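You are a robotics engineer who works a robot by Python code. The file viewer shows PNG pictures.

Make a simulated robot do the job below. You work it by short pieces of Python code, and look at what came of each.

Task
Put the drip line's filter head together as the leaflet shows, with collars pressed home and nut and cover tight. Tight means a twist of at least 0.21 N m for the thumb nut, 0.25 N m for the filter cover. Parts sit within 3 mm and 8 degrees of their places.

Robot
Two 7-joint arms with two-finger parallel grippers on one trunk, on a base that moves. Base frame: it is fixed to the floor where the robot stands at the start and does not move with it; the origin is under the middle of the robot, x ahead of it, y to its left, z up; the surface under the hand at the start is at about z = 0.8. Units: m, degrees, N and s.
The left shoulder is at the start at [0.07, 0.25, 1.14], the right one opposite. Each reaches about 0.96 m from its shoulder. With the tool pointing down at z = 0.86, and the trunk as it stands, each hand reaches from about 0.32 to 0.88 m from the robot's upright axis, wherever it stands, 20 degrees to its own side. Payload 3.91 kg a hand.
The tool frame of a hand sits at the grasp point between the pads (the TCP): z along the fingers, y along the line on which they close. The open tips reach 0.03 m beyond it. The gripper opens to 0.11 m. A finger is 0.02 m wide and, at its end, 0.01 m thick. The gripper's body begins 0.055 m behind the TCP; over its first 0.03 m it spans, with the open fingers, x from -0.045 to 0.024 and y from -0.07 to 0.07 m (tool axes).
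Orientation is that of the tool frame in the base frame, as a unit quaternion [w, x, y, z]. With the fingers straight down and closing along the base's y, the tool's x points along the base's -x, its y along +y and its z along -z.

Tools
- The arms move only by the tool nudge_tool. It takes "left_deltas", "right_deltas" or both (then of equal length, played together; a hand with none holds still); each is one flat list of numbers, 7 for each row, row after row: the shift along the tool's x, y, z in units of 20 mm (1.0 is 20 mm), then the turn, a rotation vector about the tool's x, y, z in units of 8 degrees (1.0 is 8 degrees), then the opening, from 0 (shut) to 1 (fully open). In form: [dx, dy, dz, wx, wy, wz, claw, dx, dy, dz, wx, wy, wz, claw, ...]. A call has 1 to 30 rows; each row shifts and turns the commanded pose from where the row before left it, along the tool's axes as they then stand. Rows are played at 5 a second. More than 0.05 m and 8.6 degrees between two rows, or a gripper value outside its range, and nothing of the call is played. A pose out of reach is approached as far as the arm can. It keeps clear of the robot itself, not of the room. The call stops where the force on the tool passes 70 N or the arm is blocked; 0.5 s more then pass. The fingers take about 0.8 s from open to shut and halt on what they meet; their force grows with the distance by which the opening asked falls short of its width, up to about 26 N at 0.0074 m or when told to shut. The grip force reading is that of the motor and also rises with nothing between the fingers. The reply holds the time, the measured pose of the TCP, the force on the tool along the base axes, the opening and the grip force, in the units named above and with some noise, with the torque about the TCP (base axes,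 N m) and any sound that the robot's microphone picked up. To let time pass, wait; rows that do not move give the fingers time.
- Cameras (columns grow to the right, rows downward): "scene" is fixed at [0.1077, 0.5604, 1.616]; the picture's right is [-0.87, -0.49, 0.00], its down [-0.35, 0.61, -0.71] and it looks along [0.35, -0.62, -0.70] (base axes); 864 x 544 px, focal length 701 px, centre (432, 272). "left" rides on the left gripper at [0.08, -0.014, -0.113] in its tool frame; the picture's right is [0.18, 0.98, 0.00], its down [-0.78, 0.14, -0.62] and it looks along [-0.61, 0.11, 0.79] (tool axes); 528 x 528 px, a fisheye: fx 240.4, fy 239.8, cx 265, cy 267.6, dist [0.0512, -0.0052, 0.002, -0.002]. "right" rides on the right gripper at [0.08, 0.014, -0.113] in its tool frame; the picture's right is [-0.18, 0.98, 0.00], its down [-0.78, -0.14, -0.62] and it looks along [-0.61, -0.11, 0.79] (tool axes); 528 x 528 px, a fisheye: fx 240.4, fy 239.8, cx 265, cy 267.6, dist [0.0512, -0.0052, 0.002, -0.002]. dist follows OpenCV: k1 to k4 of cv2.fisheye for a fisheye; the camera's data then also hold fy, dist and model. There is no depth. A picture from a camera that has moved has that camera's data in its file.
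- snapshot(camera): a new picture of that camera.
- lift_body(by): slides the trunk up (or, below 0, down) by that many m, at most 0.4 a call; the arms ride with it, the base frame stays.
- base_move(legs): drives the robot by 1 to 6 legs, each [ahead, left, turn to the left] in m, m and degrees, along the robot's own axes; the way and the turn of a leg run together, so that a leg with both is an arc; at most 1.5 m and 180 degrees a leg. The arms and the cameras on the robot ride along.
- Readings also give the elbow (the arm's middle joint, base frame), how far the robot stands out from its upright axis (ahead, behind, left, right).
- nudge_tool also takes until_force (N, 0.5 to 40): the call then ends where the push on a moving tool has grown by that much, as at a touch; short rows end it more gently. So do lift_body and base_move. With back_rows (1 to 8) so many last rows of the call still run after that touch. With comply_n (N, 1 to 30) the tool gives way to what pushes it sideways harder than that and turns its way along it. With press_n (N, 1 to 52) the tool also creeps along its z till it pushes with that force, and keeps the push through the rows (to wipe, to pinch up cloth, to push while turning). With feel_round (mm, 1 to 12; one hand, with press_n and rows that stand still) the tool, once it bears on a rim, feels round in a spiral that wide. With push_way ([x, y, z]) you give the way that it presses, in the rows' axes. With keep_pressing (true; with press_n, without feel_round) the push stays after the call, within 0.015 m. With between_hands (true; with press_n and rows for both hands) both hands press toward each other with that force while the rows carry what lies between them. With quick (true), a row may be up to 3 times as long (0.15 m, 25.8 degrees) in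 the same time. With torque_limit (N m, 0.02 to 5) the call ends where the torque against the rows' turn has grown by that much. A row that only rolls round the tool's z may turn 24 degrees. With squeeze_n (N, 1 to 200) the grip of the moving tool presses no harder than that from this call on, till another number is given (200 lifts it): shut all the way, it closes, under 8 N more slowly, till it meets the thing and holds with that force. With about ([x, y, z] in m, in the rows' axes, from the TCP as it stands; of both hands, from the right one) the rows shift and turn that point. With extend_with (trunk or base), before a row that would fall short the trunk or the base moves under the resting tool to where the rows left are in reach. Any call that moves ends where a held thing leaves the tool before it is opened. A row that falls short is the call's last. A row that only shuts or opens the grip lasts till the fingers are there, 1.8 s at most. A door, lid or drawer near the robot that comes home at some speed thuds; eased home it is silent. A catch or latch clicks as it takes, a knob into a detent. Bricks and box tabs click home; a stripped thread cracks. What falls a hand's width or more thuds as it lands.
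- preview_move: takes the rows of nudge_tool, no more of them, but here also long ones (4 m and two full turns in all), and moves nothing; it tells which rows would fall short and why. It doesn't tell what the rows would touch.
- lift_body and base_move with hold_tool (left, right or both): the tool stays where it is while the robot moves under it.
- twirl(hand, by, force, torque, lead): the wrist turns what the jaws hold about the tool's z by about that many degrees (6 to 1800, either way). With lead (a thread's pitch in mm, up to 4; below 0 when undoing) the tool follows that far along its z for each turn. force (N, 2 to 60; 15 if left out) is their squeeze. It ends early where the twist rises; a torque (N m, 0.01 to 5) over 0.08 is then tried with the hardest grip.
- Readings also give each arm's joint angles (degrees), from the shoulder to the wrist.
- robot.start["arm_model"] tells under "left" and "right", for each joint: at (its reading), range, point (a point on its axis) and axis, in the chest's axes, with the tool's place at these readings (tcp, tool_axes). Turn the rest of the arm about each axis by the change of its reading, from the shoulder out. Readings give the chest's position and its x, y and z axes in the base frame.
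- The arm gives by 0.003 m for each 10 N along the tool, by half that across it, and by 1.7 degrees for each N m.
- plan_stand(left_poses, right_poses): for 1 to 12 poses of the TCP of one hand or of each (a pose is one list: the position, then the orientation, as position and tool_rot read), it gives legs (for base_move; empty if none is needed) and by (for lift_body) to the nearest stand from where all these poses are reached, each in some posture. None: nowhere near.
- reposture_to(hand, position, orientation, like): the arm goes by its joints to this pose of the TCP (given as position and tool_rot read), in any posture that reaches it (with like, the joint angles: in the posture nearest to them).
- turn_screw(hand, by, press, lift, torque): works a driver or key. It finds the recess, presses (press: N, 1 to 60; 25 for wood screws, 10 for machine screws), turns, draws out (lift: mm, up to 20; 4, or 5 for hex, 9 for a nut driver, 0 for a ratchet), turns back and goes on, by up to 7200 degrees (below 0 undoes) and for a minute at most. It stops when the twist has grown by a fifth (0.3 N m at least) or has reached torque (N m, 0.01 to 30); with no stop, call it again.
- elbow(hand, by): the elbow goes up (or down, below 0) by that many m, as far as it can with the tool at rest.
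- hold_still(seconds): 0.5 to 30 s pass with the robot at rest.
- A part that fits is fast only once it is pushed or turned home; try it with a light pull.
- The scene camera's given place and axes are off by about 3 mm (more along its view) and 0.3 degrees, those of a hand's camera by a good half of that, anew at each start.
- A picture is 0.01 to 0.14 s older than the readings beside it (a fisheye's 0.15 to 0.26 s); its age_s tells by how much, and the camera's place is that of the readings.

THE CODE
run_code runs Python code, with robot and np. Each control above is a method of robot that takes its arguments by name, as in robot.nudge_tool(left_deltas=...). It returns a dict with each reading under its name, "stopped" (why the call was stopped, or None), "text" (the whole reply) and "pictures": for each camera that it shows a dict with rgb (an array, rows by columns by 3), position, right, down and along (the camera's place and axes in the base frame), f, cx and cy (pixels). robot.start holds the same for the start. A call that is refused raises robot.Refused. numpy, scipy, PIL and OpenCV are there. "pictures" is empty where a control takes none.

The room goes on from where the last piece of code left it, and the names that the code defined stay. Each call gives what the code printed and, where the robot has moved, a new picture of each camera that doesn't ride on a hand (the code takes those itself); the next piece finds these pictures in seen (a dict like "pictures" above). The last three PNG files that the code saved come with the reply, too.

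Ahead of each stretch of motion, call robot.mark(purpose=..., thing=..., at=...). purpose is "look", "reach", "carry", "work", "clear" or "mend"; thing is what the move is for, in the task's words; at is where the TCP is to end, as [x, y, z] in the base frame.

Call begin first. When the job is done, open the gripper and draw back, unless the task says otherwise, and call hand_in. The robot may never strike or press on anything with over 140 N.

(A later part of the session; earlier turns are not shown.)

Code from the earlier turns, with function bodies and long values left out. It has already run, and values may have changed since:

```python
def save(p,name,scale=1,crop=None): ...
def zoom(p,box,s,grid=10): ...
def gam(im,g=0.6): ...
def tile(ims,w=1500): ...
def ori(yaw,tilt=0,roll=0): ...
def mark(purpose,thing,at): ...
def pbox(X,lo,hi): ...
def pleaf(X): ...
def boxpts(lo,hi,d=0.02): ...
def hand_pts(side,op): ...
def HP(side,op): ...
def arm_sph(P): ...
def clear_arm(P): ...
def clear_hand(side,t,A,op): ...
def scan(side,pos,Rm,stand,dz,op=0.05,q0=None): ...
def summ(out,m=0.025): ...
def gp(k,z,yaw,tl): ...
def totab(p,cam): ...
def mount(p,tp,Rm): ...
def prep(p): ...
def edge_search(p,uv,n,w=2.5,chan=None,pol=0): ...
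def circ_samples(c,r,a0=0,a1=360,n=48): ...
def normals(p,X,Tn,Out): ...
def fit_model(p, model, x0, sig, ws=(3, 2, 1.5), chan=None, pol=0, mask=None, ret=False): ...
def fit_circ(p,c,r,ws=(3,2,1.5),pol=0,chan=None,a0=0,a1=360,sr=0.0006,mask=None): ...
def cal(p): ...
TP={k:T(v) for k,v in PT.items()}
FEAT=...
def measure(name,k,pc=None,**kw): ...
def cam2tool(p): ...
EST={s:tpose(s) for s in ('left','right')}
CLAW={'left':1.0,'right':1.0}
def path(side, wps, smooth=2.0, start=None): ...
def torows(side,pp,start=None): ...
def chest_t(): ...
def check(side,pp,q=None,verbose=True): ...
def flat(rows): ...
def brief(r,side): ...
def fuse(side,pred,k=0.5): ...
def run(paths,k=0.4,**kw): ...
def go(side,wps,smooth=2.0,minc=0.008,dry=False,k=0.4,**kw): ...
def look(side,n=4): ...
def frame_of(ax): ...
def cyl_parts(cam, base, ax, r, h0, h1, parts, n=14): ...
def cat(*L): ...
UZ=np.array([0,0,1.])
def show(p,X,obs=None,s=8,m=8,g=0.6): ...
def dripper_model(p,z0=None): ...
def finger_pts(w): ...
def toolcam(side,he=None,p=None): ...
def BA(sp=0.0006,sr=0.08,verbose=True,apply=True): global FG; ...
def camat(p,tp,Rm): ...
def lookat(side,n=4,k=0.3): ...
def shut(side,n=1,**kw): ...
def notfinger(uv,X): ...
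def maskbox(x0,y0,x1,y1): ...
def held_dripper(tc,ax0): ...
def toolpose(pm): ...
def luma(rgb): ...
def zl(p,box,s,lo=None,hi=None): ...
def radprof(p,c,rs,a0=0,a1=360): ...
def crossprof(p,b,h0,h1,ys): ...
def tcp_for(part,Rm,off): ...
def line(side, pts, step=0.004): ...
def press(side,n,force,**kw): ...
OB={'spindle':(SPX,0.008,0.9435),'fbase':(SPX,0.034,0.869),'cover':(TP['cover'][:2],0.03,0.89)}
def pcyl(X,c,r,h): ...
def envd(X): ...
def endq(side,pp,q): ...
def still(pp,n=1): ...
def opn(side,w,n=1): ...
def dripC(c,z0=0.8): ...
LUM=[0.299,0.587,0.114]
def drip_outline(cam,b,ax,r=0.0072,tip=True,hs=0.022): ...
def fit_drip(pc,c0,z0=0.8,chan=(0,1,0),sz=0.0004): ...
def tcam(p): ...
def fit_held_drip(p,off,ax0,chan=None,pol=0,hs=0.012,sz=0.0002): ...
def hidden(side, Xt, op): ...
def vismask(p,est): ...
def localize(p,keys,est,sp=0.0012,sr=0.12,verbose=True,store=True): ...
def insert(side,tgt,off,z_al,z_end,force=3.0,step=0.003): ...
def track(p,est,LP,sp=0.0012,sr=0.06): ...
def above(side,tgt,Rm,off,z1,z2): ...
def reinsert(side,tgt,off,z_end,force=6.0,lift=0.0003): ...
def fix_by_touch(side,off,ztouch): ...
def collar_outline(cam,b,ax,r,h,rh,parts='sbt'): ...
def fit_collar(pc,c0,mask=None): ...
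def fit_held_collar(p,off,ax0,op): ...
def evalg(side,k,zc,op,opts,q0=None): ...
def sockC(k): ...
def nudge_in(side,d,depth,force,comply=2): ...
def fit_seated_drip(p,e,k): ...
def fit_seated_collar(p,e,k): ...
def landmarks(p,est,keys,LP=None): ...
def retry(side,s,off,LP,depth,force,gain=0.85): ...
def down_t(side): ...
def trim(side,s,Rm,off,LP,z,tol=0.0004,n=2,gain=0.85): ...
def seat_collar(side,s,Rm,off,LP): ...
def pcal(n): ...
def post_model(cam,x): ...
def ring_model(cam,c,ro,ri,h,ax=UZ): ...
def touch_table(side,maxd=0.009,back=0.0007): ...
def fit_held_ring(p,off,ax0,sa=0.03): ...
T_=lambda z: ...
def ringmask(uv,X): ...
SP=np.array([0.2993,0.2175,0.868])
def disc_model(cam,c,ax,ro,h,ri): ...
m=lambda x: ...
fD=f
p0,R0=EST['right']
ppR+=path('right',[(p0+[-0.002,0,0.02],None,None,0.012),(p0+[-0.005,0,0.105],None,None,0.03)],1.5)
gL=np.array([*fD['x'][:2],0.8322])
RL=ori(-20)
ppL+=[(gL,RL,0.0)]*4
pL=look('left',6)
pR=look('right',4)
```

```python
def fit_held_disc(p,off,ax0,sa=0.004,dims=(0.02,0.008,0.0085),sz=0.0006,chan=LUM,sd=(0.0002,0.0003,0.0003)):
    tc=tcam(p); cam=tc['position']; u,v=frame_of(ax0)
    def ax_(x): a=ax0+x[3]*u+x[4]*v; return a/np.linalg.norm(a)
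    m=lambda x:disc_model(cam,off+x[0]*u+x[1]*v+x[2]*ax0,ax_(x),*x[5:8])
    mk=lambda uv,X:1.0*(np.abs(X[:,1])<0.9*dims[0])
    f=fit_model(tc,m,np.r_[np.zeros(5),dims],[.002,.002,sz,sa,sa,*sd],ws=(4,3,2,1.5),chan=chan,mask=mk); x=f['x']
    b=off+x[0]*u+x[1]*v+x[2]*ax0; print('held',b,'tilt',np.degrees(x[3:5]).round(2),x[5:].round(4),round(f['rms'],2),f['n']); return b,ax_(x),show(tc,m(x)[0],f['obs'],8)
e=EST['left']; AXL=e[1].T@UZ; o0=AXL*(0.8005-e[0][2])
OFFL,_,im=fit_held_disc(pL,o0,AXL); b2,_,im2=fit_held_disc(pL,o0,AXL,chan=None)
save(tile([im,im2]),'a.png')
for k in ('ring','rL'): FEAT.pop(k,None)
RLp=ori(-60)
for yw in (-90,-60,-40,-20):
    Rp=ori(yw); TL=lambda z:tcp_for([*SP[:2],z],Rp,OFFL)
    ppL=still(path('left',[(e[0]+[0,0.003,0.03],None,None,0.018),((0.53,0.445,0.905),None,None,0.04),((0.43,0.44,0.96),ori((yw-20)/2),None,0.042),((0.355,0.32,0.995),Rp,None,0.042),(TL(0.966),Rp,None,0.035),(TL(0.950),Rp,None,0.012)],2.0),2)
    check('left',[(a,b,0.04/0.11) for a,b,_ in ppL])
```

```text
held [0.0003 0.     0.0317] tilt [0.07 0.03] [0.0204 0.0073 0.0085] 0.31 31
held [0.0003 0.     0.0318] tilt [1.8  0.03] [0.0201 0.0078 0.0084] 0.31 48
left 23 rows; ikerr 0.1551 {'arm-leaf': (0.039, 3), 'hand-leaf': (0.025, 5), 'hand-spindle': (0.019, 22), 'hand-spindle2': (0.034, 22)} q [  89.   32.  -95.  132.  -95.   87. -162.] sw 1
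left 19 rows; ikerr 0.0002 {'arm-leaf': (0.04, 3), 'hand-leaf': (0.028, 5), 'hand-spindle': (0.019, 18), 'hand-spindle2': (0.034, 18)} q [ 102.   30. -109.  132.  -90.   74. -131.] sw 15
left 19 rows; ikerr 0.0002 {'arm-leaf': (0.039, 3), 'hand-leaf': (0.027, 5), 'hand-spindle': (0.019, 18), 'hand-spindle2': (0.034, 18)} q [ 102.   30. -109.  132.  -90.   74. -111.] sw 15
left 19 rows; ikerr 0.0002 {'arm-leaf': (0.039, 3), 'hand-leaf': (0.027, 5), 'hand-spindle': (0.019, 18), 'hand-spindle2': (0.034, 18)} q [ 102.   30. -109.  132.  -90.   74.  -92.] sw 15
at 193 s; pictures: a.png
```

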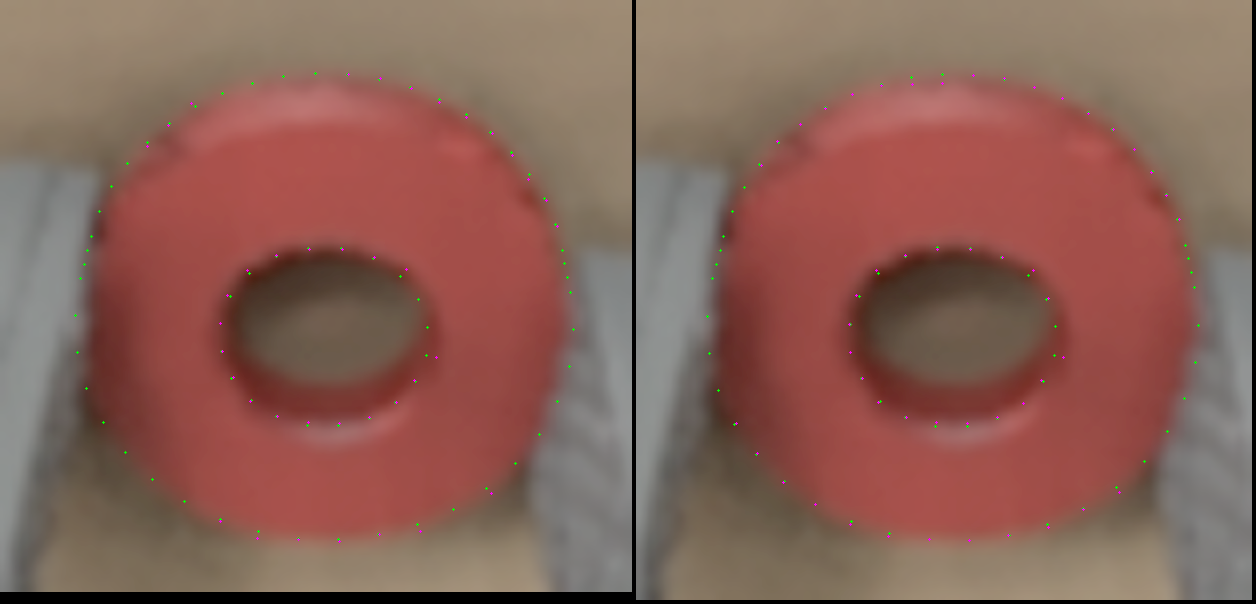

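```python
Rp=ori(-20); TL=lambda z:tcp_for([*SP[:2],z],Rp,OFFL)
ppL=still(path('left',[(e[0]+[0,0.003,0.03],None,None,0.018),((0.53,0.445,0.905),None,None,0.04),((0.43,0.44,0.96),Rp,None,0.042),((0.355,0.32,0.995),Rp,None,0.042),(TL(0.968),Rp,None,0.035),(TL(0.955),Rp,None,0.008),(TL(0.928),Rp,None,0.011)],2.0),2)
cL=check('left',[(a,b,0.04/0.11) for a,b,_ in ppL])
print([np.round(a+b@OFFL,4).tolist() for a,b,_ in ppL][-10:])
RY=ori(-90,5); gY=tcp_for([*TP['yR'][:2],0.8005],RY,np.array([0,0,0.0323]))
ppR=still(path('right',[((0.29,0.10,0.985),ori(-20,22),None,0.035),((0.296,-0.12,0.95),ori(-85,6),0.056,0.035),(gY+[0,0,0.065],RY,None,0.02)],2.0),1)
cR=check('right',ppR)
t=robot.preview_move(left_deltas=flat(torows('left',ppL)))['text']; t2=robot.preview_move(right_deltas=flat(torows('right',ppR)))['text']; print(t[:100],t2[:100])
print([round(float(np.linalg.norm(ppL[i][0]-ppR[min(i,len(ppR)-1)][0])),2) for i in range(len(ppL))])
```

```text
left 22 rows; ikerr 0.0002 {'arm-leaf': (0.039, 3), 'hand-leaf': (0.027, 5), 'hand-spindle': (0.018, 21), 'hand-fbase': (0.062, 21), 'hand-spindle2': (0.017, 21), 'hand-fbase2': (0.076, 21)} q [ 100.   29. -111.  132.  -94.   73.  -91.] sw 15
[[0.328, 0.2705, 0.9655], [0.3122, 0.2413, 0.9668], [0.3019, 0.2224, 0.9648], [0.2993, 0.2175, 0.9583], [0.2993, 0.2175, 0.9491], [0.2993, 0.2175, 0.9386], [0.2993, 0.2175, 0.9308], [0.2993, 0.2175, 0.928], [0.2993, 0.2175, 0.928], [0.2993, 0.2175, 0.928]]
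right 21 rows; ikerr 0.0001 {'hand-mani': (0.067, 16), 'hand-spindle': (0.01, 2), 'hand-cover': (0.05, 19), 'hand-spindle2': (0.035, 2)} q [  63.   65.  -81.  128. -111.   89.  -35.] sw -1
left hand would fall short: row 15, 16 (row 15: the arm would meet the other arm; short by 0.022 m a every row is in reach
[0.41, 0.42, 0.42, 0.42, 0.41, 0.41, 0.41, 0.41, 0.39, 0.38, 0.36, 0.35, 0.34, 0.34, 0.34, 0.35, 0.36, 0.38, 0.39, 0.39, 0.39, 0.39]
at 193 s; pictures: scene
```

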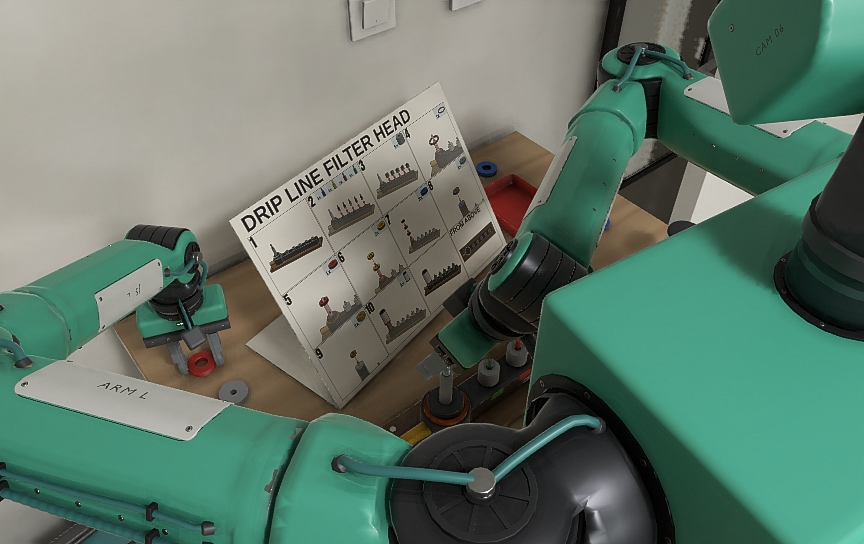

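```python
ppR=still(path('right',[((0.285,0.15,1.0),ori(-5,25),None,0.035),((0.296,-0.12,0.95),ori(-85,6),0.056,0.035),(gY+[0,0,0.065],RY,None,0.02)],2.0),1)
cR=check('right',ppR)
def pv(paths):
    n=max(len(v) for v in paths.values()); d={}
    for s,pp in paths.items():
        rows=torows(s,pp); rows+=[[0.]*6+[rows[-1][6]]]*(n-len(rows)); d[s+'_deltas']=flat(rows[:30])
    t=robot.preview_move(**d)['text']; print(t[:400]); return 'fall short' not in t
ok=pv({'left':ppL,'right':ppR})
assert ok and cR>0.011
mark('carry','red disc',TL(0.868))
r=run({'left':ppL,'right':ppR})
pL=look('left',6)
eL=localize(pL,['scrA','scrB','scrC','h1','h2','h3','h4','yL','bL'],EST['left'])
print(eL[0]+eL[1]@OFFL-SP)
b,ax,im=fit_held_disc(pL,OFFL,AXL,sa=0.02)
save(gam(pL['rgb'],.6),'a.png',2); save(im,'b.png')
```

```text
right 21 rows; ikerr 0.0001 {'hand-mani': (0.067, 16), 'hand-spindle': (0.018, 1), 'hand-cover': (0.05, 19), 'hand-spindle2': (0.041, 1)} q [  63.   65.  -81.  128. -111.   89.  -35.] sw -1
every row is in reach
left t 198.2 stop None p [0.2982 0.2168 0.959 ] F [ 0.1 -0.7  0.1] T [ 0.02 -0.06  0.02] w 0.0383 g 26.4 q [ 100.   30. -110.  133.  -94.   73.  -90.] sw 15
   >> left joints allow a turn about the tool's z of: [80.0, -260.0]
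   >> right joints allow a turn about the tool's z of: [210.0, -140.0]
   err mm [-1.3 -0.6 -0.7] deg [ 0.12 -0.11 -0.05]
right t 198.2 stop None p [ 0.2944 -0.1702  0.8981] F [-0.3 -0.   0. ] T [-0.01  0.01 -0.02] w 0.0565 g 0.1 q [  76.   66.  -95.  129. -109.   84.  -33.] sw 3
   >> left joints allow a turn about the tool's z of: [80.0, -260.0]
   >> right joints allow a turn about the tool's z of: [210.0, -140.0]
   err mm [-1.6 -0.1  0.4] deg [ 0.3   0.02 -0.11]
loc d [-0.25 -1.86 -0.35] [-0.04 -0.   -0.03] {'scrA': 0.12, 'scrB': 0.09, 'scrC': 0.03, 'yL': 0.08, 'bL': 0.23}
[-0.0008 -0.0021  0.0593]
held [0.0006 0.0002 0.0317] tilt [-0.36 -0.1 ] [0.02   0.0083 0.0089] 0.44 35
at 198 s; pictures: scene, a.png, b.png
```

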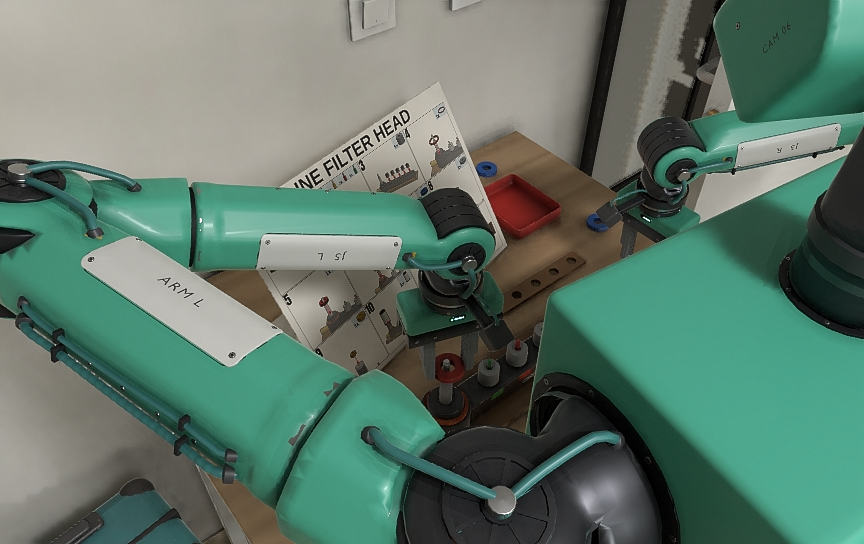

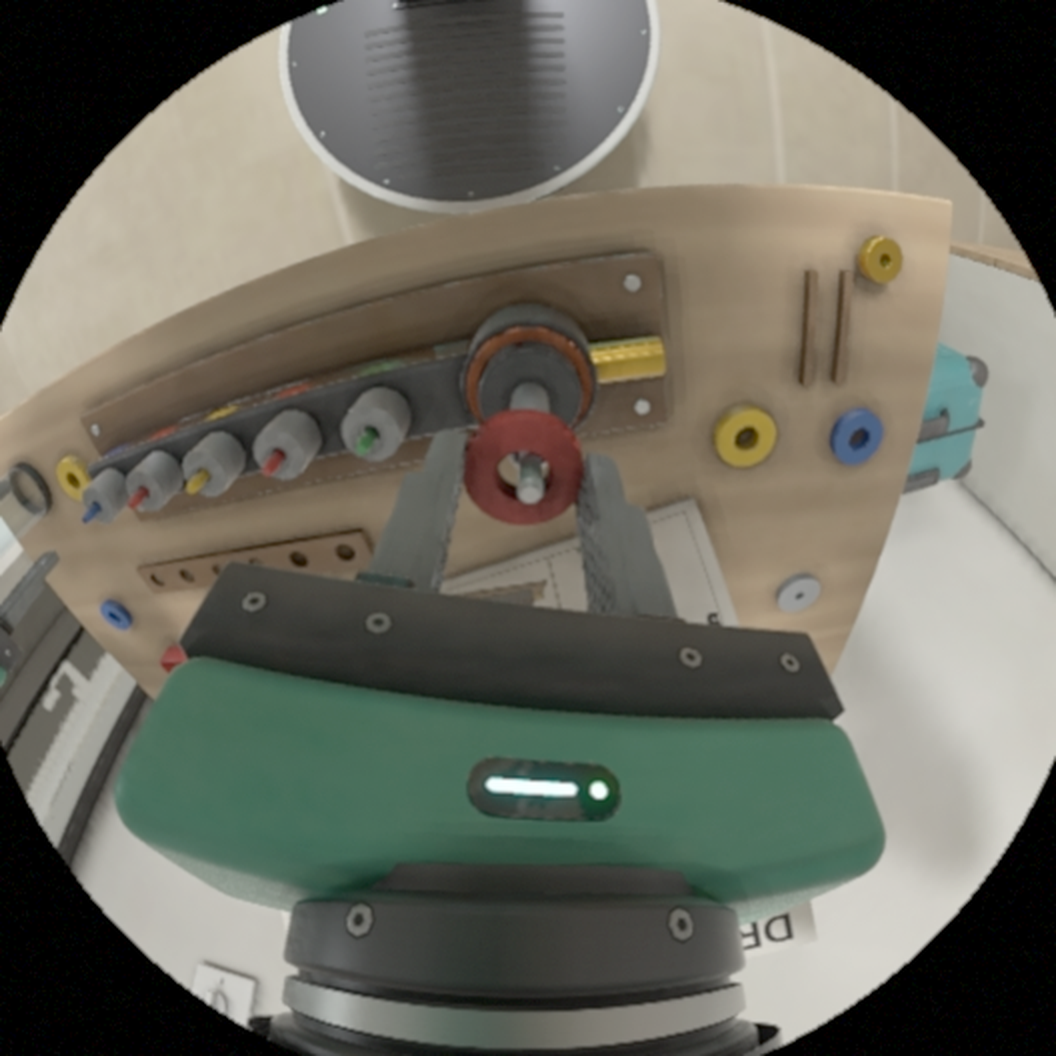

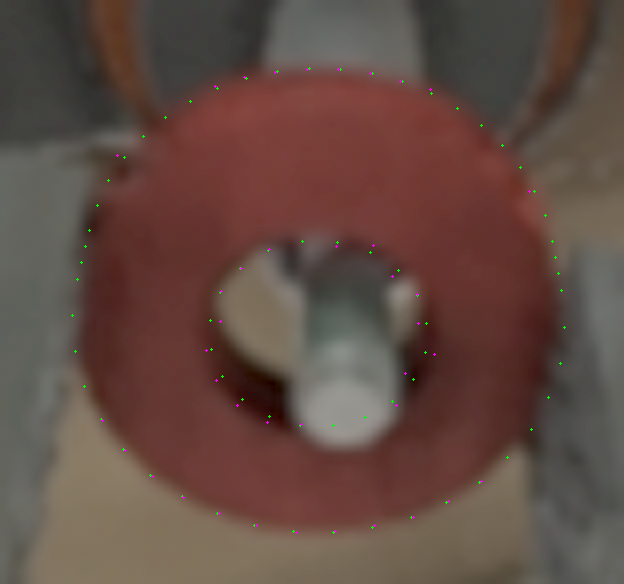

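```python
def stud_xy(p,est):
    pc=camat(p,*est); cam=pc['position']
    m=lambda x:cyl_parts(cam,np.array([x[0],x[1],0.9454]),UZ,x[2],0,0,'t',14)
    f=fit_model(pc,m,[*SP[:2],0.0036],[.002,.002,.0002],ws=(4,3,2,1.5),chan=LUM,pol=-1); return f
f=stud_xy(pL,eL); print(f['x'],f['rms'])
EST['left']=eL; LPL=landmarks(pL,eL,['scrA','scrB','yL','bL','C1','C2','h1','h2','nut']); print(list(LPL))
def slide(side,off,z_al,z_end,force=6,comply=2,step=0.005,tgt=None):
    Rm=EST[side][1]; t=SP if tgt is None else tgt; T=lambda z:tcp_for([t[0],t[1],z],Rm,off)
    pp=line(side,[T(z_al+0.001),T(z_al),T(z_end)],step)
    kw=dict(comply_n=comply) if comply else {}
    r=run({side:pp},until_force=force,**kw); print('   part',(EST[side][0]+EST[side][1]@off).round(4)); return r
r=slide('left',OFFL,0.923,0.866)
pL=look('left',4); save(gam(zoom(pL,(190,170,340,300),5),.5),'a.png')
```

```text
[0.299  0.2177 0.0039] 0.12008936774944122
['scrA', 'scrB', 'yL', 'bL', 'nut', 'C1', 'C2']
left t 201.5 stop None p [0.3005 0.2184 0.8989] F [ 0.1 -0.2 -0.4] T [ 0.01  0.01 -0.02] w 0.0383 g 26.1 q [  93.   29. -115.  130. -104.   70.  -89.] sw 14
   >> left joints allow a turn about the tool's z of: [80.0, -270.0]
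   err mm [1.  1.  1.2] deg [-0.01 -0.07 -0.  ]
   part [0.2997 0.2179 0.8665]
at 201 s; pictures: scene, a.png
```

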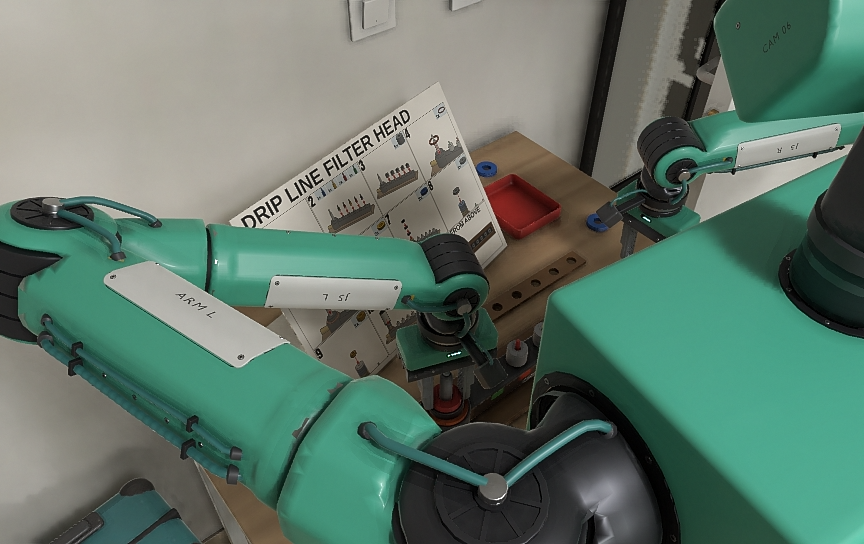

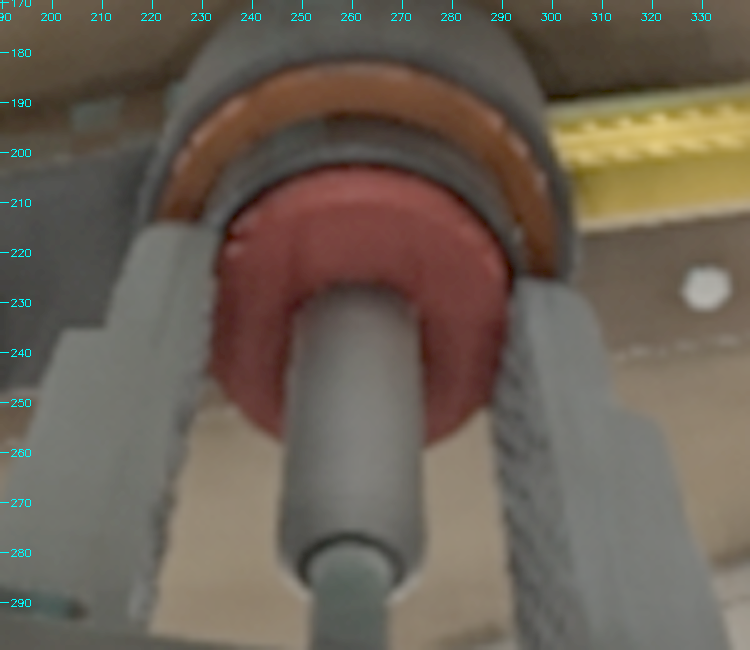

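```python
eL=track(pL,EST['left'],LPL); EST['left']=eL; print(eL[0]+eL[1]@OFFL)
pR=look('right',6); eR=localize(pR,['scrA','scrB','scrC','h3','h4','h5','h6','bR1'],EST['right']); EST['right']=eR
def fit_disc(p,est,c,chan=LUM,dims=(0.02,0.008,0.0085)):
    pc=camat(p,*est); cam=pc['position']; mk=vismask(p,est)
    m=lambda x:disc_model(cam,np.array([x[0],x[1],0.8005]),UZ,x[2],x[3],x[4])
    f=fit_model(pc,m,[*c[:2],*dims],[.003,.003,.0004,.0005,.0004],ws=(5,3,2,1.5),chan=chan,mask=mk)
    print('disc',f['x'].round(4),round(f['rms'],2),f['n']); return f['x'][:2],show(pc,m(f['x'])[0],f['obs'],8,g=0.6)
cY,im=fit_disc(pR,eR,TP['yR']); c2,im2=fit_disc(pR,eR,TP['yR'],None)
save(gam(pR['rgb'],.6),'a.png',2); save(tile([im,im2]),'b.png')
```

```text
track d [-0.2  -0.26  1.02] [-0.04  0.01  0.02] {'scrA': 0.12, 'scrB': 0.19, 'yL': 0.23, 'bL': 0.1, 'nut': 0.07, 'C1': 0.04, 'C2': 0.09}
[0.2995 0.2176 0.8675]
loc d [ 0.04  0.28 -0.26] [-0.   -0.01 -0.05] {'scrC': 0.04, 'h4': 0.17, 'h5': 0.05, 'bR1': 0.33}
disc [ 0.2953 -0.1765  0.0208  0.0011  0.0092] 0.27 66
disc [ 0.2958 -0.1731  0.02    0.0085  0.0089] 0.31 61
at 201 s; pictures: a.png, b.png
```

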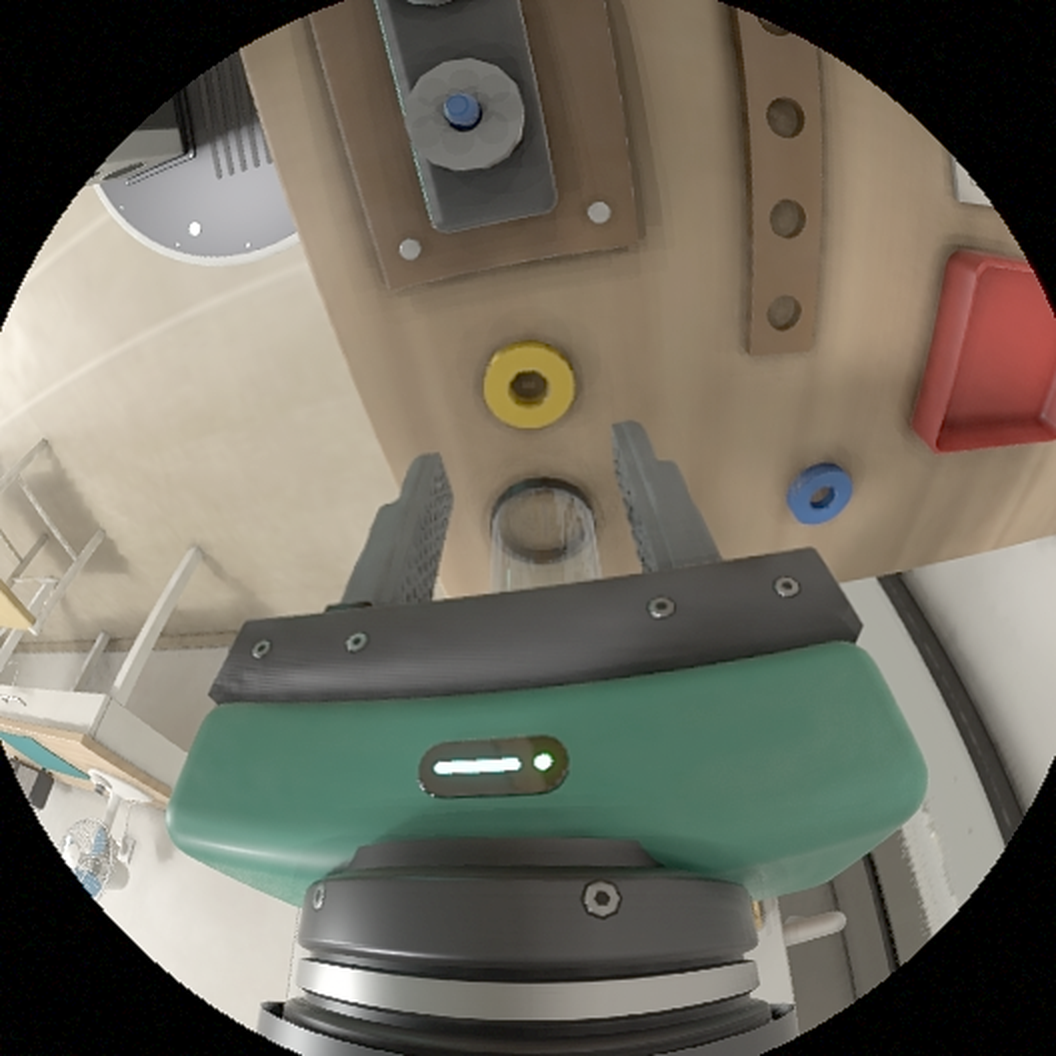

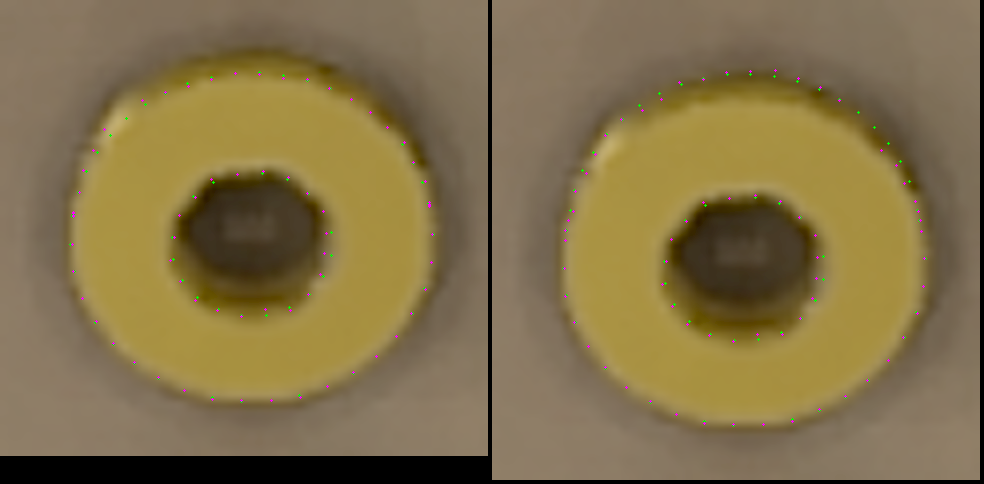

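```python
def fit_disc(p,est,c,chan=None,dims=(0.02,0.008,0.0088)):
    pc=camat(p,*est); cam=pc['position']; mk=vismask(p,est)
    m=lambda x:disc_model(cam,np.array([x[0],x[1],0.8005]),UZ,x[2],dims[1],x[3])
    f=fit_model(pc,m,[*c[:2],dims[0],dims[2]],[.003,.003,.0004,.0004],ws=(5,3,2,1.5),chan=chan,mask=mk)
    print('disc',f['x'].round(4),round(f['rms'],2),f['n']); return f['x'][:2],show(pc,m(f['x'])[0],f['obs'],8,g=0.6)
cY,im=fit_disc(pR,eR,TP['yR'])
pc=camat(pR,*eR); cam=pc['position']; pCov1=(pR,eR)
m=lambda x:cat(cyl_parts(cam,np.array([x[0],x[1],0.8005]),UZ,x[2],0,0.03,'sb',14))
f=fit_model(pc,m,[0.2868,-0.2602,0.029],[.003,.003,.002],ws=(5,3,2,1.5),chan=LUM,mask=vismask(pR,eR)); print(f['x'],f['rms'])
save(show(pc,m(f['x'])[0],f['obs'],10,m=15,g=0.6),'a.png')
```

```text
disc [ 0.2958 -0.1733  0.0201  0.0089] 0.31 61
[ 0.2866 -0.2638  0.0296] 0.2929048507867763
at 201 s; pictures: a.png
```

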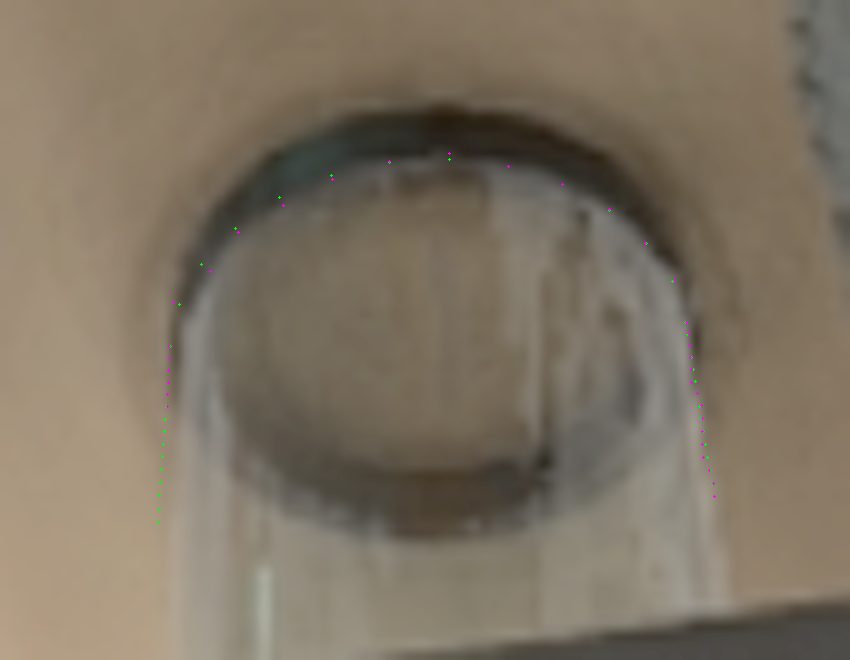

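```python
def release_pp(side,w=0.056,ztip=0.958):
    p0,R0=EST[side]; pp=[(p0,R0,w/0.11)]*2; CLAW[side]=w/0.11
    z=ztip+0.031
    pp+=path(side,[(p0+[0,0,0.012],None,None,0.012),((p0[0],p0[1],z),None,None,0.03)],1.5); return pp
def grip_pp(side,c,Rm,offz=0.0318,z0=0.8005):
    g=tcp_for([c[0],c[1],z0],Rm,np.array([0,0,offz]))
    pp=still(path(side,[(g+[0,0,0.014],Rm,None,0.018),(g,Rm,None,0.009)],1.0),1); check(side,pp)
    return pp+[(g,Rm,0.0)]*4
OB['cover']=(np.array([0.2866,-0.2588]),0.03,0.89)
ppL=release_pp('left'); check('left',ppL)
ppR=grip_pp('right',cY,RY,0.0325); print(len(ppL),len(ppR))
mark('clear','red disc',ppL[-1][0])
r=run({'right':ppR,'left':ppL})
pL=look('left',4); pR=look('right',6)
e=EST['right']; AXR=e[1].T@UZ; o0=np.array([0,0,1.])*((0.8005-e[0][2])/AXR[2])
OFFR,_,im=fit_held_disc(pR,o0,AXR,chan=None,sd=(0.0002,0.00002,0.0003))
save(tile([gam(zoom(pL,(190,120,340,270),5),.5),im],1600),'a.png')
```

```text
left 8 rows; ikerr 0.0001 {'hand-mani': (0.023, 0), 'hand-spindle': (0.008, 0), 'hand-fbase': (0.007, 0), 'hand-spindle2': (0.022, 3), 'hand-fbase2': (0.015, 0)} q [ 102.   31. -108.  133.  -90.   75.  -92.] sw 14
right 7 rows; ikerr 0.0002 {'hand-mani': (0.065, 5), 'hand-cover': (0.019, 5)} q [  70.   63.  -99.  124. -116.   78.  -32.] sw 6
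8 11
right t 203.8 stop None p [ 0.2938 -0.1704  0.8325] F [ 0.2 -0.2 -0.5] T [-0.05  0.01  0.01] w 0.0389 g 25.6 q [  71.   63. -100.  125. -116.   77.  -32.] sw 7
   >> left joints allow a turn about the tool's z of: [80.0, -260.0]
   >> right joints allow a turn about the tool's z of: [210.0, -140.0]
   err mm [-2.   0.  -0.4] deg [ 0.23 -0.06  0.05]
left t 203.8 stop None p [0.2994 0.2187 0.988 ] F [-0.8 -0.2 -0.4] T [0.01 0.03 0.03] w 0.0562 g 0.0 q [ 102.   31. -107.  133.  -90.   75.  -91.] sw 14
   >> left joints allow a turn about the tool's z of: [80.0, -260.0]
   >> right joints allow a turn about the tool's z of: [210.0, -140.0]
   err mm [-0.3  1.2 -1. ] deg [ 0.15 -0.05 -0.02]
held [ 0.0006 -0.0005  0.0321] tilt [-0.1   0.01] [0.0202 0.008  0.0093] 0.35 33
at 204 s; pictures: scene, a.png
```

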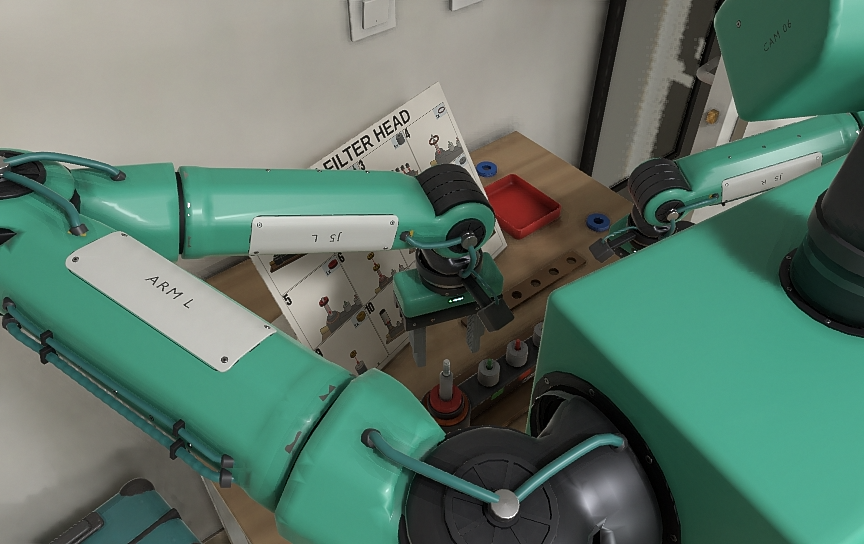

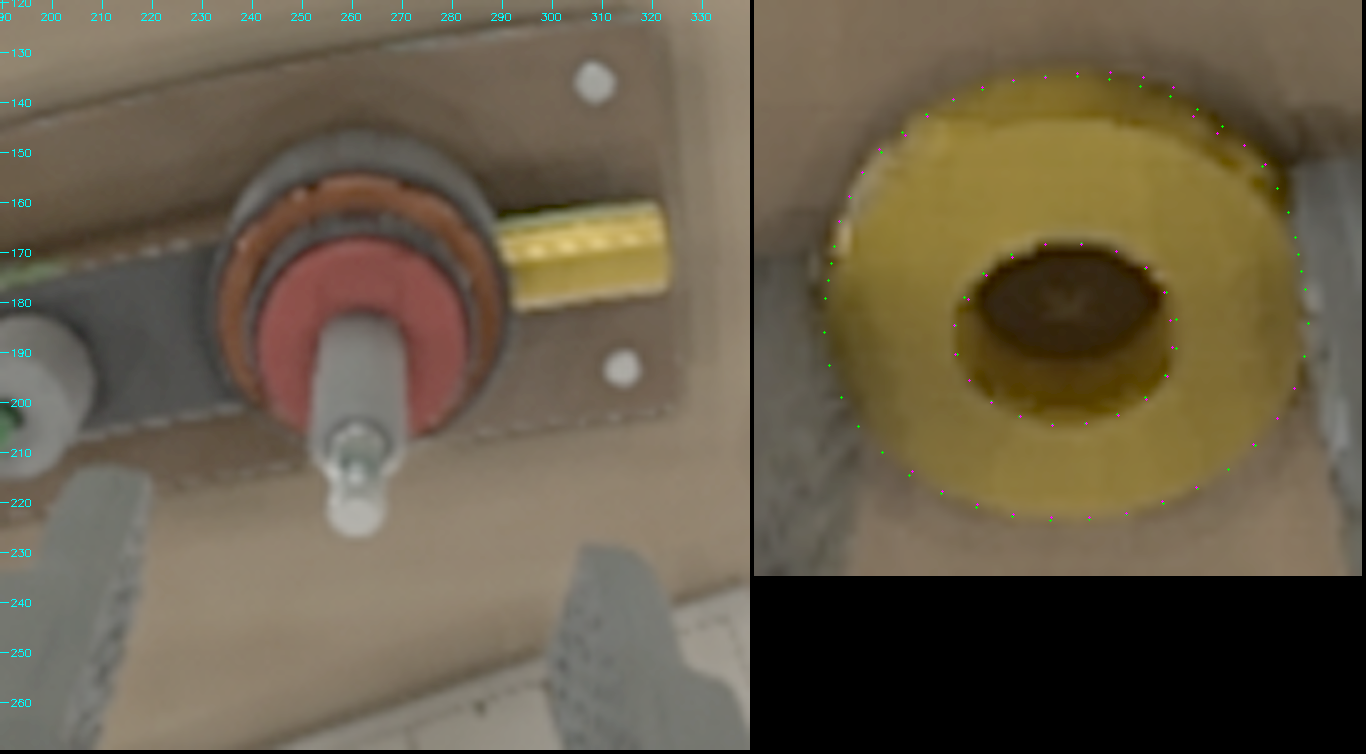

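```python
FEAT.pop('yR',None)
eL=localize(pL,['scrA','scrB','scrC','h1','h2','h3','bL','nut'],EST['left']); EST['left']=eL
cYL,im=fit_disc(pL,eL,TP['yL']); cBL,im2=fit_disc(pL,eL,TP['bL']); save(tile([im,im2]),'a.png')
RG=ori(-30); g=tcp_for([*cYL,0.8005],RG,np.array([0,0,0.0318]))
ppL=still(path('left',[((0.335,0.285,0.985),ori(-25),None,0.03),(g+[0,0,0.09],RG,None,0.03),(g+[0,0,0.016],RG,None,0.022),(g,RG,None,0.009)],2.0),1); print(check('left',ppL))
pv({'left':ppL})
```

```text
loc d [ 0.81 -0.13  0.12] [-0.04  0.01  0.05] {'scrA': 0.02, 'scrB': 0.08, 'scrC': 0.04, 'h2': 0.19, 'bL': 0.16, 'nut': 0.11}
disc [0.3679 0.3459 0.0198 0.0085] 0.33 60
disc [0.377  0.4326 0.0201 0.008 ] 0.11 68
left 14 rows; ikerr 0.0002 {'hand-leaf': (0.041, 12), 'hand-spindle': (0.011, 1), 'hand-fbase': (0.055, 12), 'hand-spindle2': (0.036, 2), 'hand-fbase2': (0.054, 12)} q [  88.   49. -121.  123. -110.   64. -122.] sw 17
0.011
every row is in reach
at 204 s; pictures: scene, a.png
```

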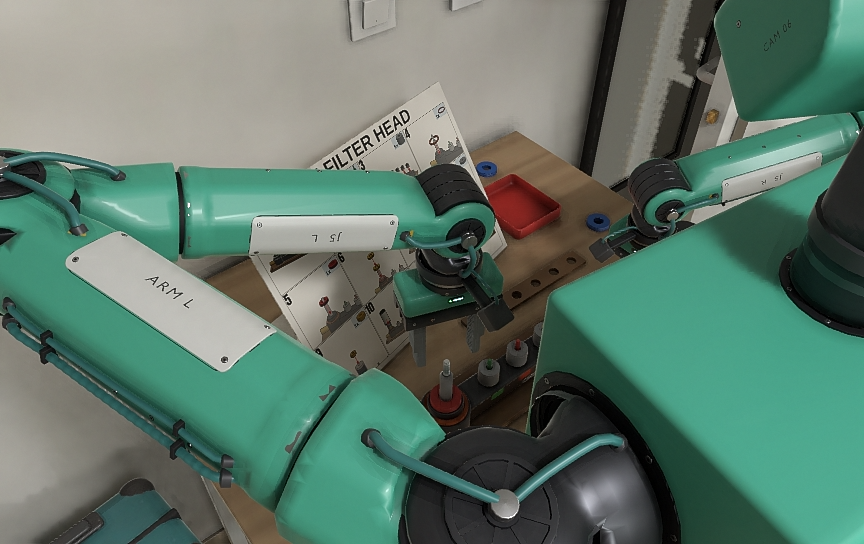

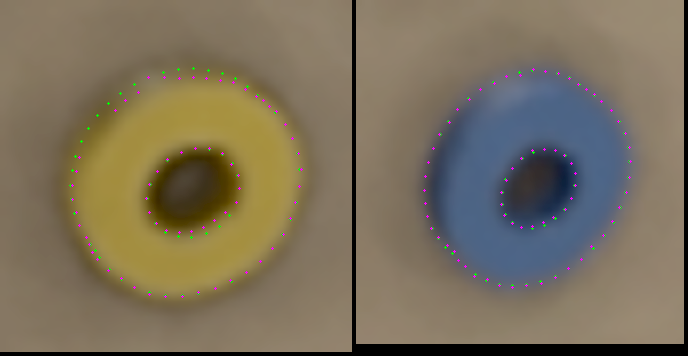

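```python
mark('reach','yellow disc',g)
r=run({'left':ppL+[(g,RG,0.0)]*4})
FEAT.pop('yL',None)
def held_now(side,keys,chan=None):
    p=look(side,6); e=localize(p,keys,EST[side]) if keys else EST[side]; EST[side]=e
    ax=e[1].T@UZ; o0=np.array([0,0,1.])*((0.8005-e[0][2])/ax[2])
    off,_,im=fit_held_disc(p,o0,ax,chan=chan,sd=(0.0002,0.00002,0.0003)); return p,off,ax,im
pL,OFFL,AXL,im=held_now('left',['scrA','scrB','bL','nut'])
save(tile([gam(pL['rgb'],.6),im]),'a.png')
```

```text
left t 208.2 stop None p [0.3658 0.3475 0.8322] F [-0.7  0.4  2.8] T [-0.04 -0.01  0.04] w 0.0382 g 26.0 q [  90.   49. -122.  125. -110.   65. -122.] sw 17
   >> left joints allow a turn about the tool's z of: [50.0, -300.0]
   err mm [-2.1  1.5 -0.1] deg [ 0.22 -0.13 -0.01]
loc d [-1.27 -0.54  0.35] [ 0.03  0.04 -0.06] {'scrA': 0.08, 'scrB': 0.06, 'bL': 0.18}
held [-0.002   0.0001  0.0322] tilt [ 3.27 -0.01] [0.0199 0.008  0.0081] 0.31 47
at 208 s; pictures: scene, a.png
```

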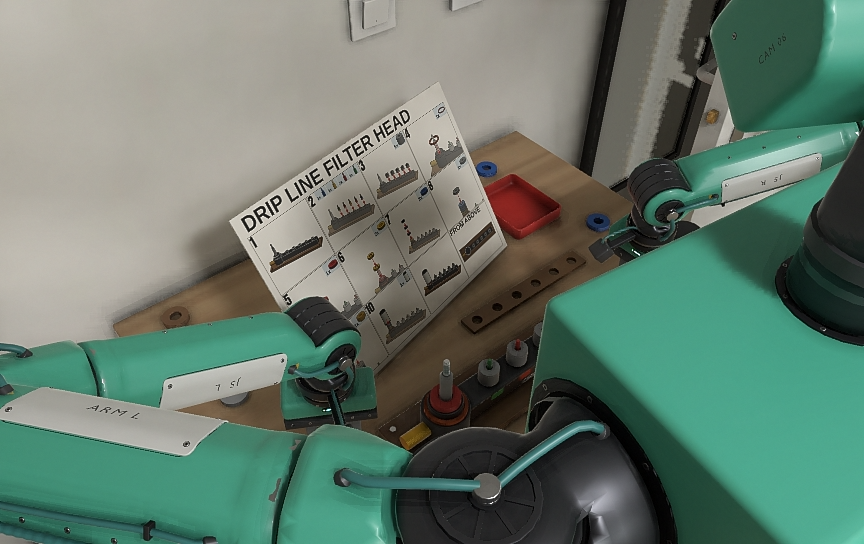

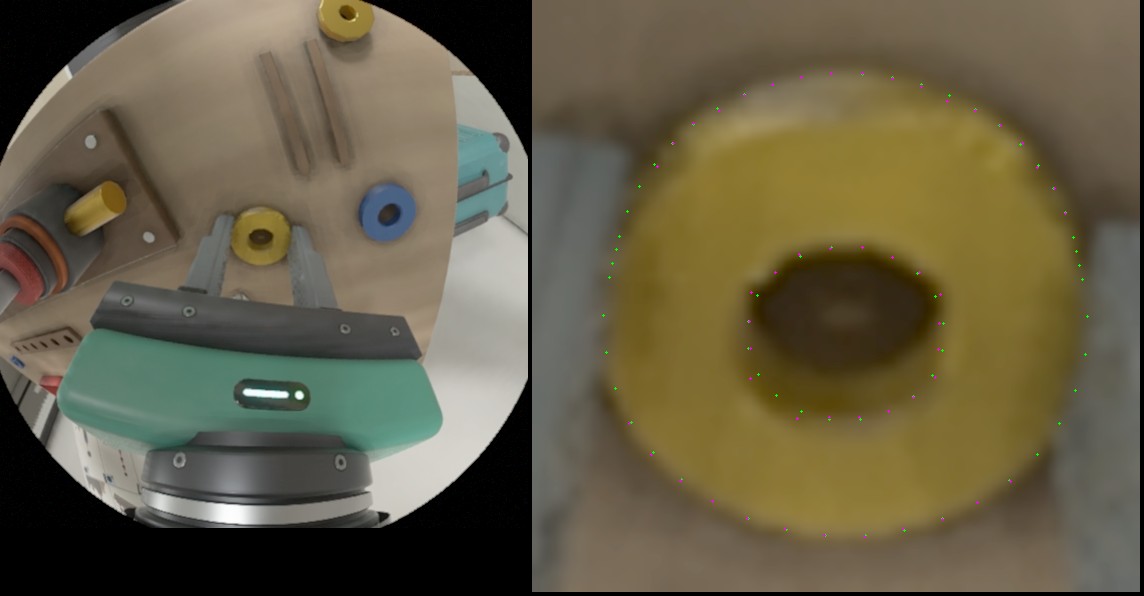

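```python
def fit_held_flat(p,off,ax0,dims=(0.02,0.008,0.0088),sz=0.0005,chan=None,stud=False):
    tc=tcam(p); cam=tc['position']; u,v=frame_of(ax0)
    m=lambda x:disc_model(cam,off+x[0]*u+x[1]*v+x[2]*ax0,ax0,x[3],dims[1],x[4])
    mk=lambda uv,X:1.0*(np.abs(X[:,1])<0.9*dims[0])
    f=fit_model(tc,m,np.r_[np.zeros(3),dims[0],dims[2]],[.002,.002,sz,0.0002,0.0004],ws=(4,3,2,1.5),chan=chan,mask=mk); x=f['x']
    b=off+x[0]*u+x[1]*v+x[2]*ax0; print('held',b,x[3:].round(4),round(f['rms'],2),f['n']); return b,show(tc,m(x)[0],f['obs'],8)
def held_now(side,keys,chan=None,dims=(0.02,0.008,0.0088)):
    p=look(side,6); e=localize(p,keys,EST[side]) if keys else EST[side]; EST[side]=e
    ax=e[1].T@UZ; o0=np.array([0,0,1.])*((0.8005-e[0][2])/ax[2])
    off,im=fit_held_flat(p,o0,ax,dims,chan=chan); return p,off,ax,im
e=EST['left']; OFFL,im=fit_held_flat(pL,np.array([0,0,e[0][2]-0.8005]),AXL)
Rp=ori(-25); TL=lambda z:tcp_for([*SP[:2],z],Rp,OFFL)
ppL=still(path('left',[(e[0]+[0,0,0.03],None,None,0.018),((0.352,0.315,0.96),None,None,0.035),((0.33,0.275,0.998),Rp,None,0.035),(TL(0.968),Rp,None,0.028),(TL(0.955),Rp,None,0.008),(TL(0.928),Rp,None,0.011)],2.0),2)
cL=check('left',[(a,b,0.04/0.11) for a,b,_ in ppL]); print([np.round(a+b@OFFL,4).tolist() for a,b,_ in ppL][5:])
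assert pv({'left':ppL}) and cL>0.012
mark('carry','yellow disc',TL(0.876))
r=run({'left':ppL})
pL=look('left',6)
eL=localize(pL,['scrA','scrB','scrC','h1','h2','h3','bL','nut'],EST['left'])
print(eL[0]+eL[1]@OFFL-SP); f=stud_xy(pL,eL); print(f['x'],f['rms'])
b,im=fit_held_flat(pL,OFFL,AXL); save(im,'a.png')
```

```text
held [-0.0018  0.0001  0.032 ] [0.0201 0.0087] 0.4 49
left 17 rows; ikerr 0.0002 {'hand-leaf': (0.045, 0), 'hand-spindle': (0.017, 12), 'hand-fbase': (0.056, 0), 'hand-spindle2': (0.016, 14), 'hand-fbase2': (0.056, 0)} q [ 100.   30. -110.  132.  -93.   73.  -96.] sw 15
[[0.3488, 0.3058, 0.9329], [0.3372, 0.2845, 0.9544], [0.3241, 0.2611, 0.9653], [0.3107, 0.2376, 0.9672], [0.3018, 0.2219, 0.9651], [0.2993, 0.2175, 0.9586], [0.2993, 0.2175, 0.9493], [0.2993, 0.2175, 0.9388], [0.2993, 0.2175, 0.9308], [0.2993, 0.2175, 0.928], [0.2993, 0.2175, 0.928], [0.2993, 0.2175, 0.928]]
every row is in reach
left t 211.7 stop None p [0.2975 0.2198 0.9585] F [-0.3  0.5  0.2] T [-0.04  0.01 -0.03] w 0.0382 g 26.1 q [ 100.   30. -110.  133.  -94.   74.  -95.] sw 14
   >> left joints allow a turn about the tool's z of: [70.0, -270.0]
   err mm [-0.1  1.6 -1.5] deg [0.   0.   0.01]
loc d [ 0.19 -0.8   0.42] [-0.1  -0.    0.01] {'scrA': 0.07, 'scrB': 0.04, 'scrC': 0.02, 'bL': 0.17, 'nut': 0.03}
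[ 0.0001 -0.0002  0.0598]
[0.2985 0.2181 0.0041] 0.15049861690169974
held [-0.0017 -0.0002  0.0319] [0.02   0.0089] 0.44 45
at 212 s; pictures: scene, a.png
```

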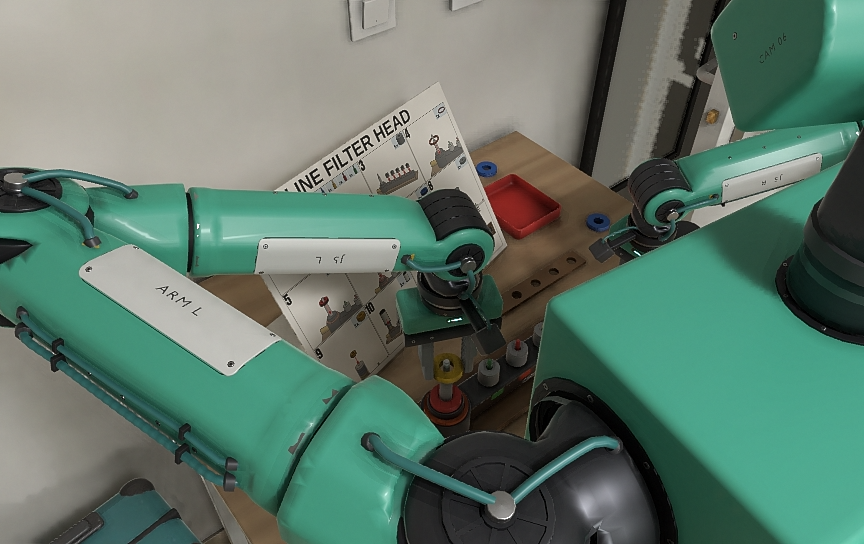

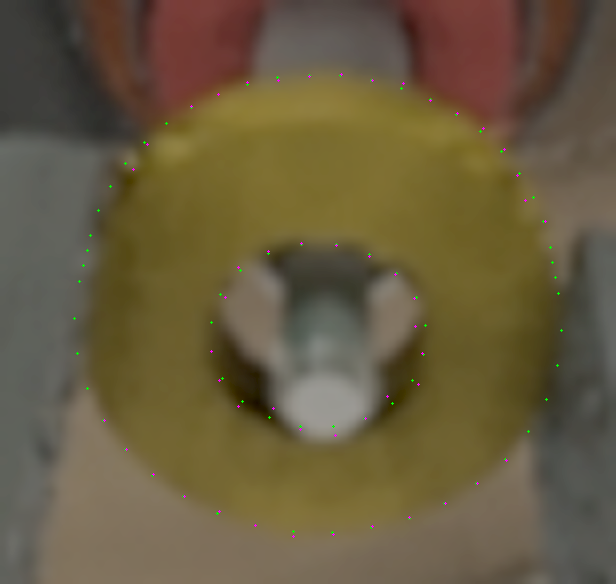

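```python
EST['left']=eL; LPL=landmarks(pL,eL,['scrA','scrB','bL','C1','C2','h1','h2','nut'])
def slide(side,off,z_end,force=5,comply=2,step=0.005,tgt=None,z_al=0.9235):
    Rm=EST[side][1]; t=SP if tgt is None else tgt; T=lambda z:tcp_for([t[0],t[1],z],Rm,off)
    pp=line(side,[T(z_al),T(z_end+0.002),T(z_end)],step)
    kw=dict(comply_n=comply) if comply else {}
    r=run({side:pp},until_force=force,**kw); print('   part',(EST[side][0]+EST[side][1]@off).round(4)); return r
r=slide('left',OFFL,0.874)
pL=look('left',4); eL=track(pL,EST['left'],LPL); EST['left']=eL; print(eL[0]+eL[1]@OFFL)
save(gam(zoom(pL,(190,170,340,300),5),.5),'a.png')
```

```text
left t 214.7 stop stopped in row 12 (left hand): the force on the tool changed by as much as was asked; the commanded pose now lies on the row's line, as far along as the tool got p [0.2978 0.2202 0.9085] F [0. 0. 0.] T [0. 0. 0.] w 0.0382 g 25.5 q [  94.   29. -114.  131. -102.   71.  -94.] sw 14
   >> left joints allow a turn about the tool's z of: [80.0, -270.0]
   >> stopped in row 12 (left hand): the force on the tool changed by as much as was asked; the commanded pose now lies on the row's line, as far along as the tool got
   part [0.2994 0.2195 0.8765]
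track d [ 0.46 -2.01  0.32] [-0.02 -0.   -0.  ] {'scrA': 0.1, 'scrB': 0.06, 'bL': 0.03, 'nut': 0.01}
[0.2999 0.2175 0.8769]
at 215 s; pictures: scene, a.png
```

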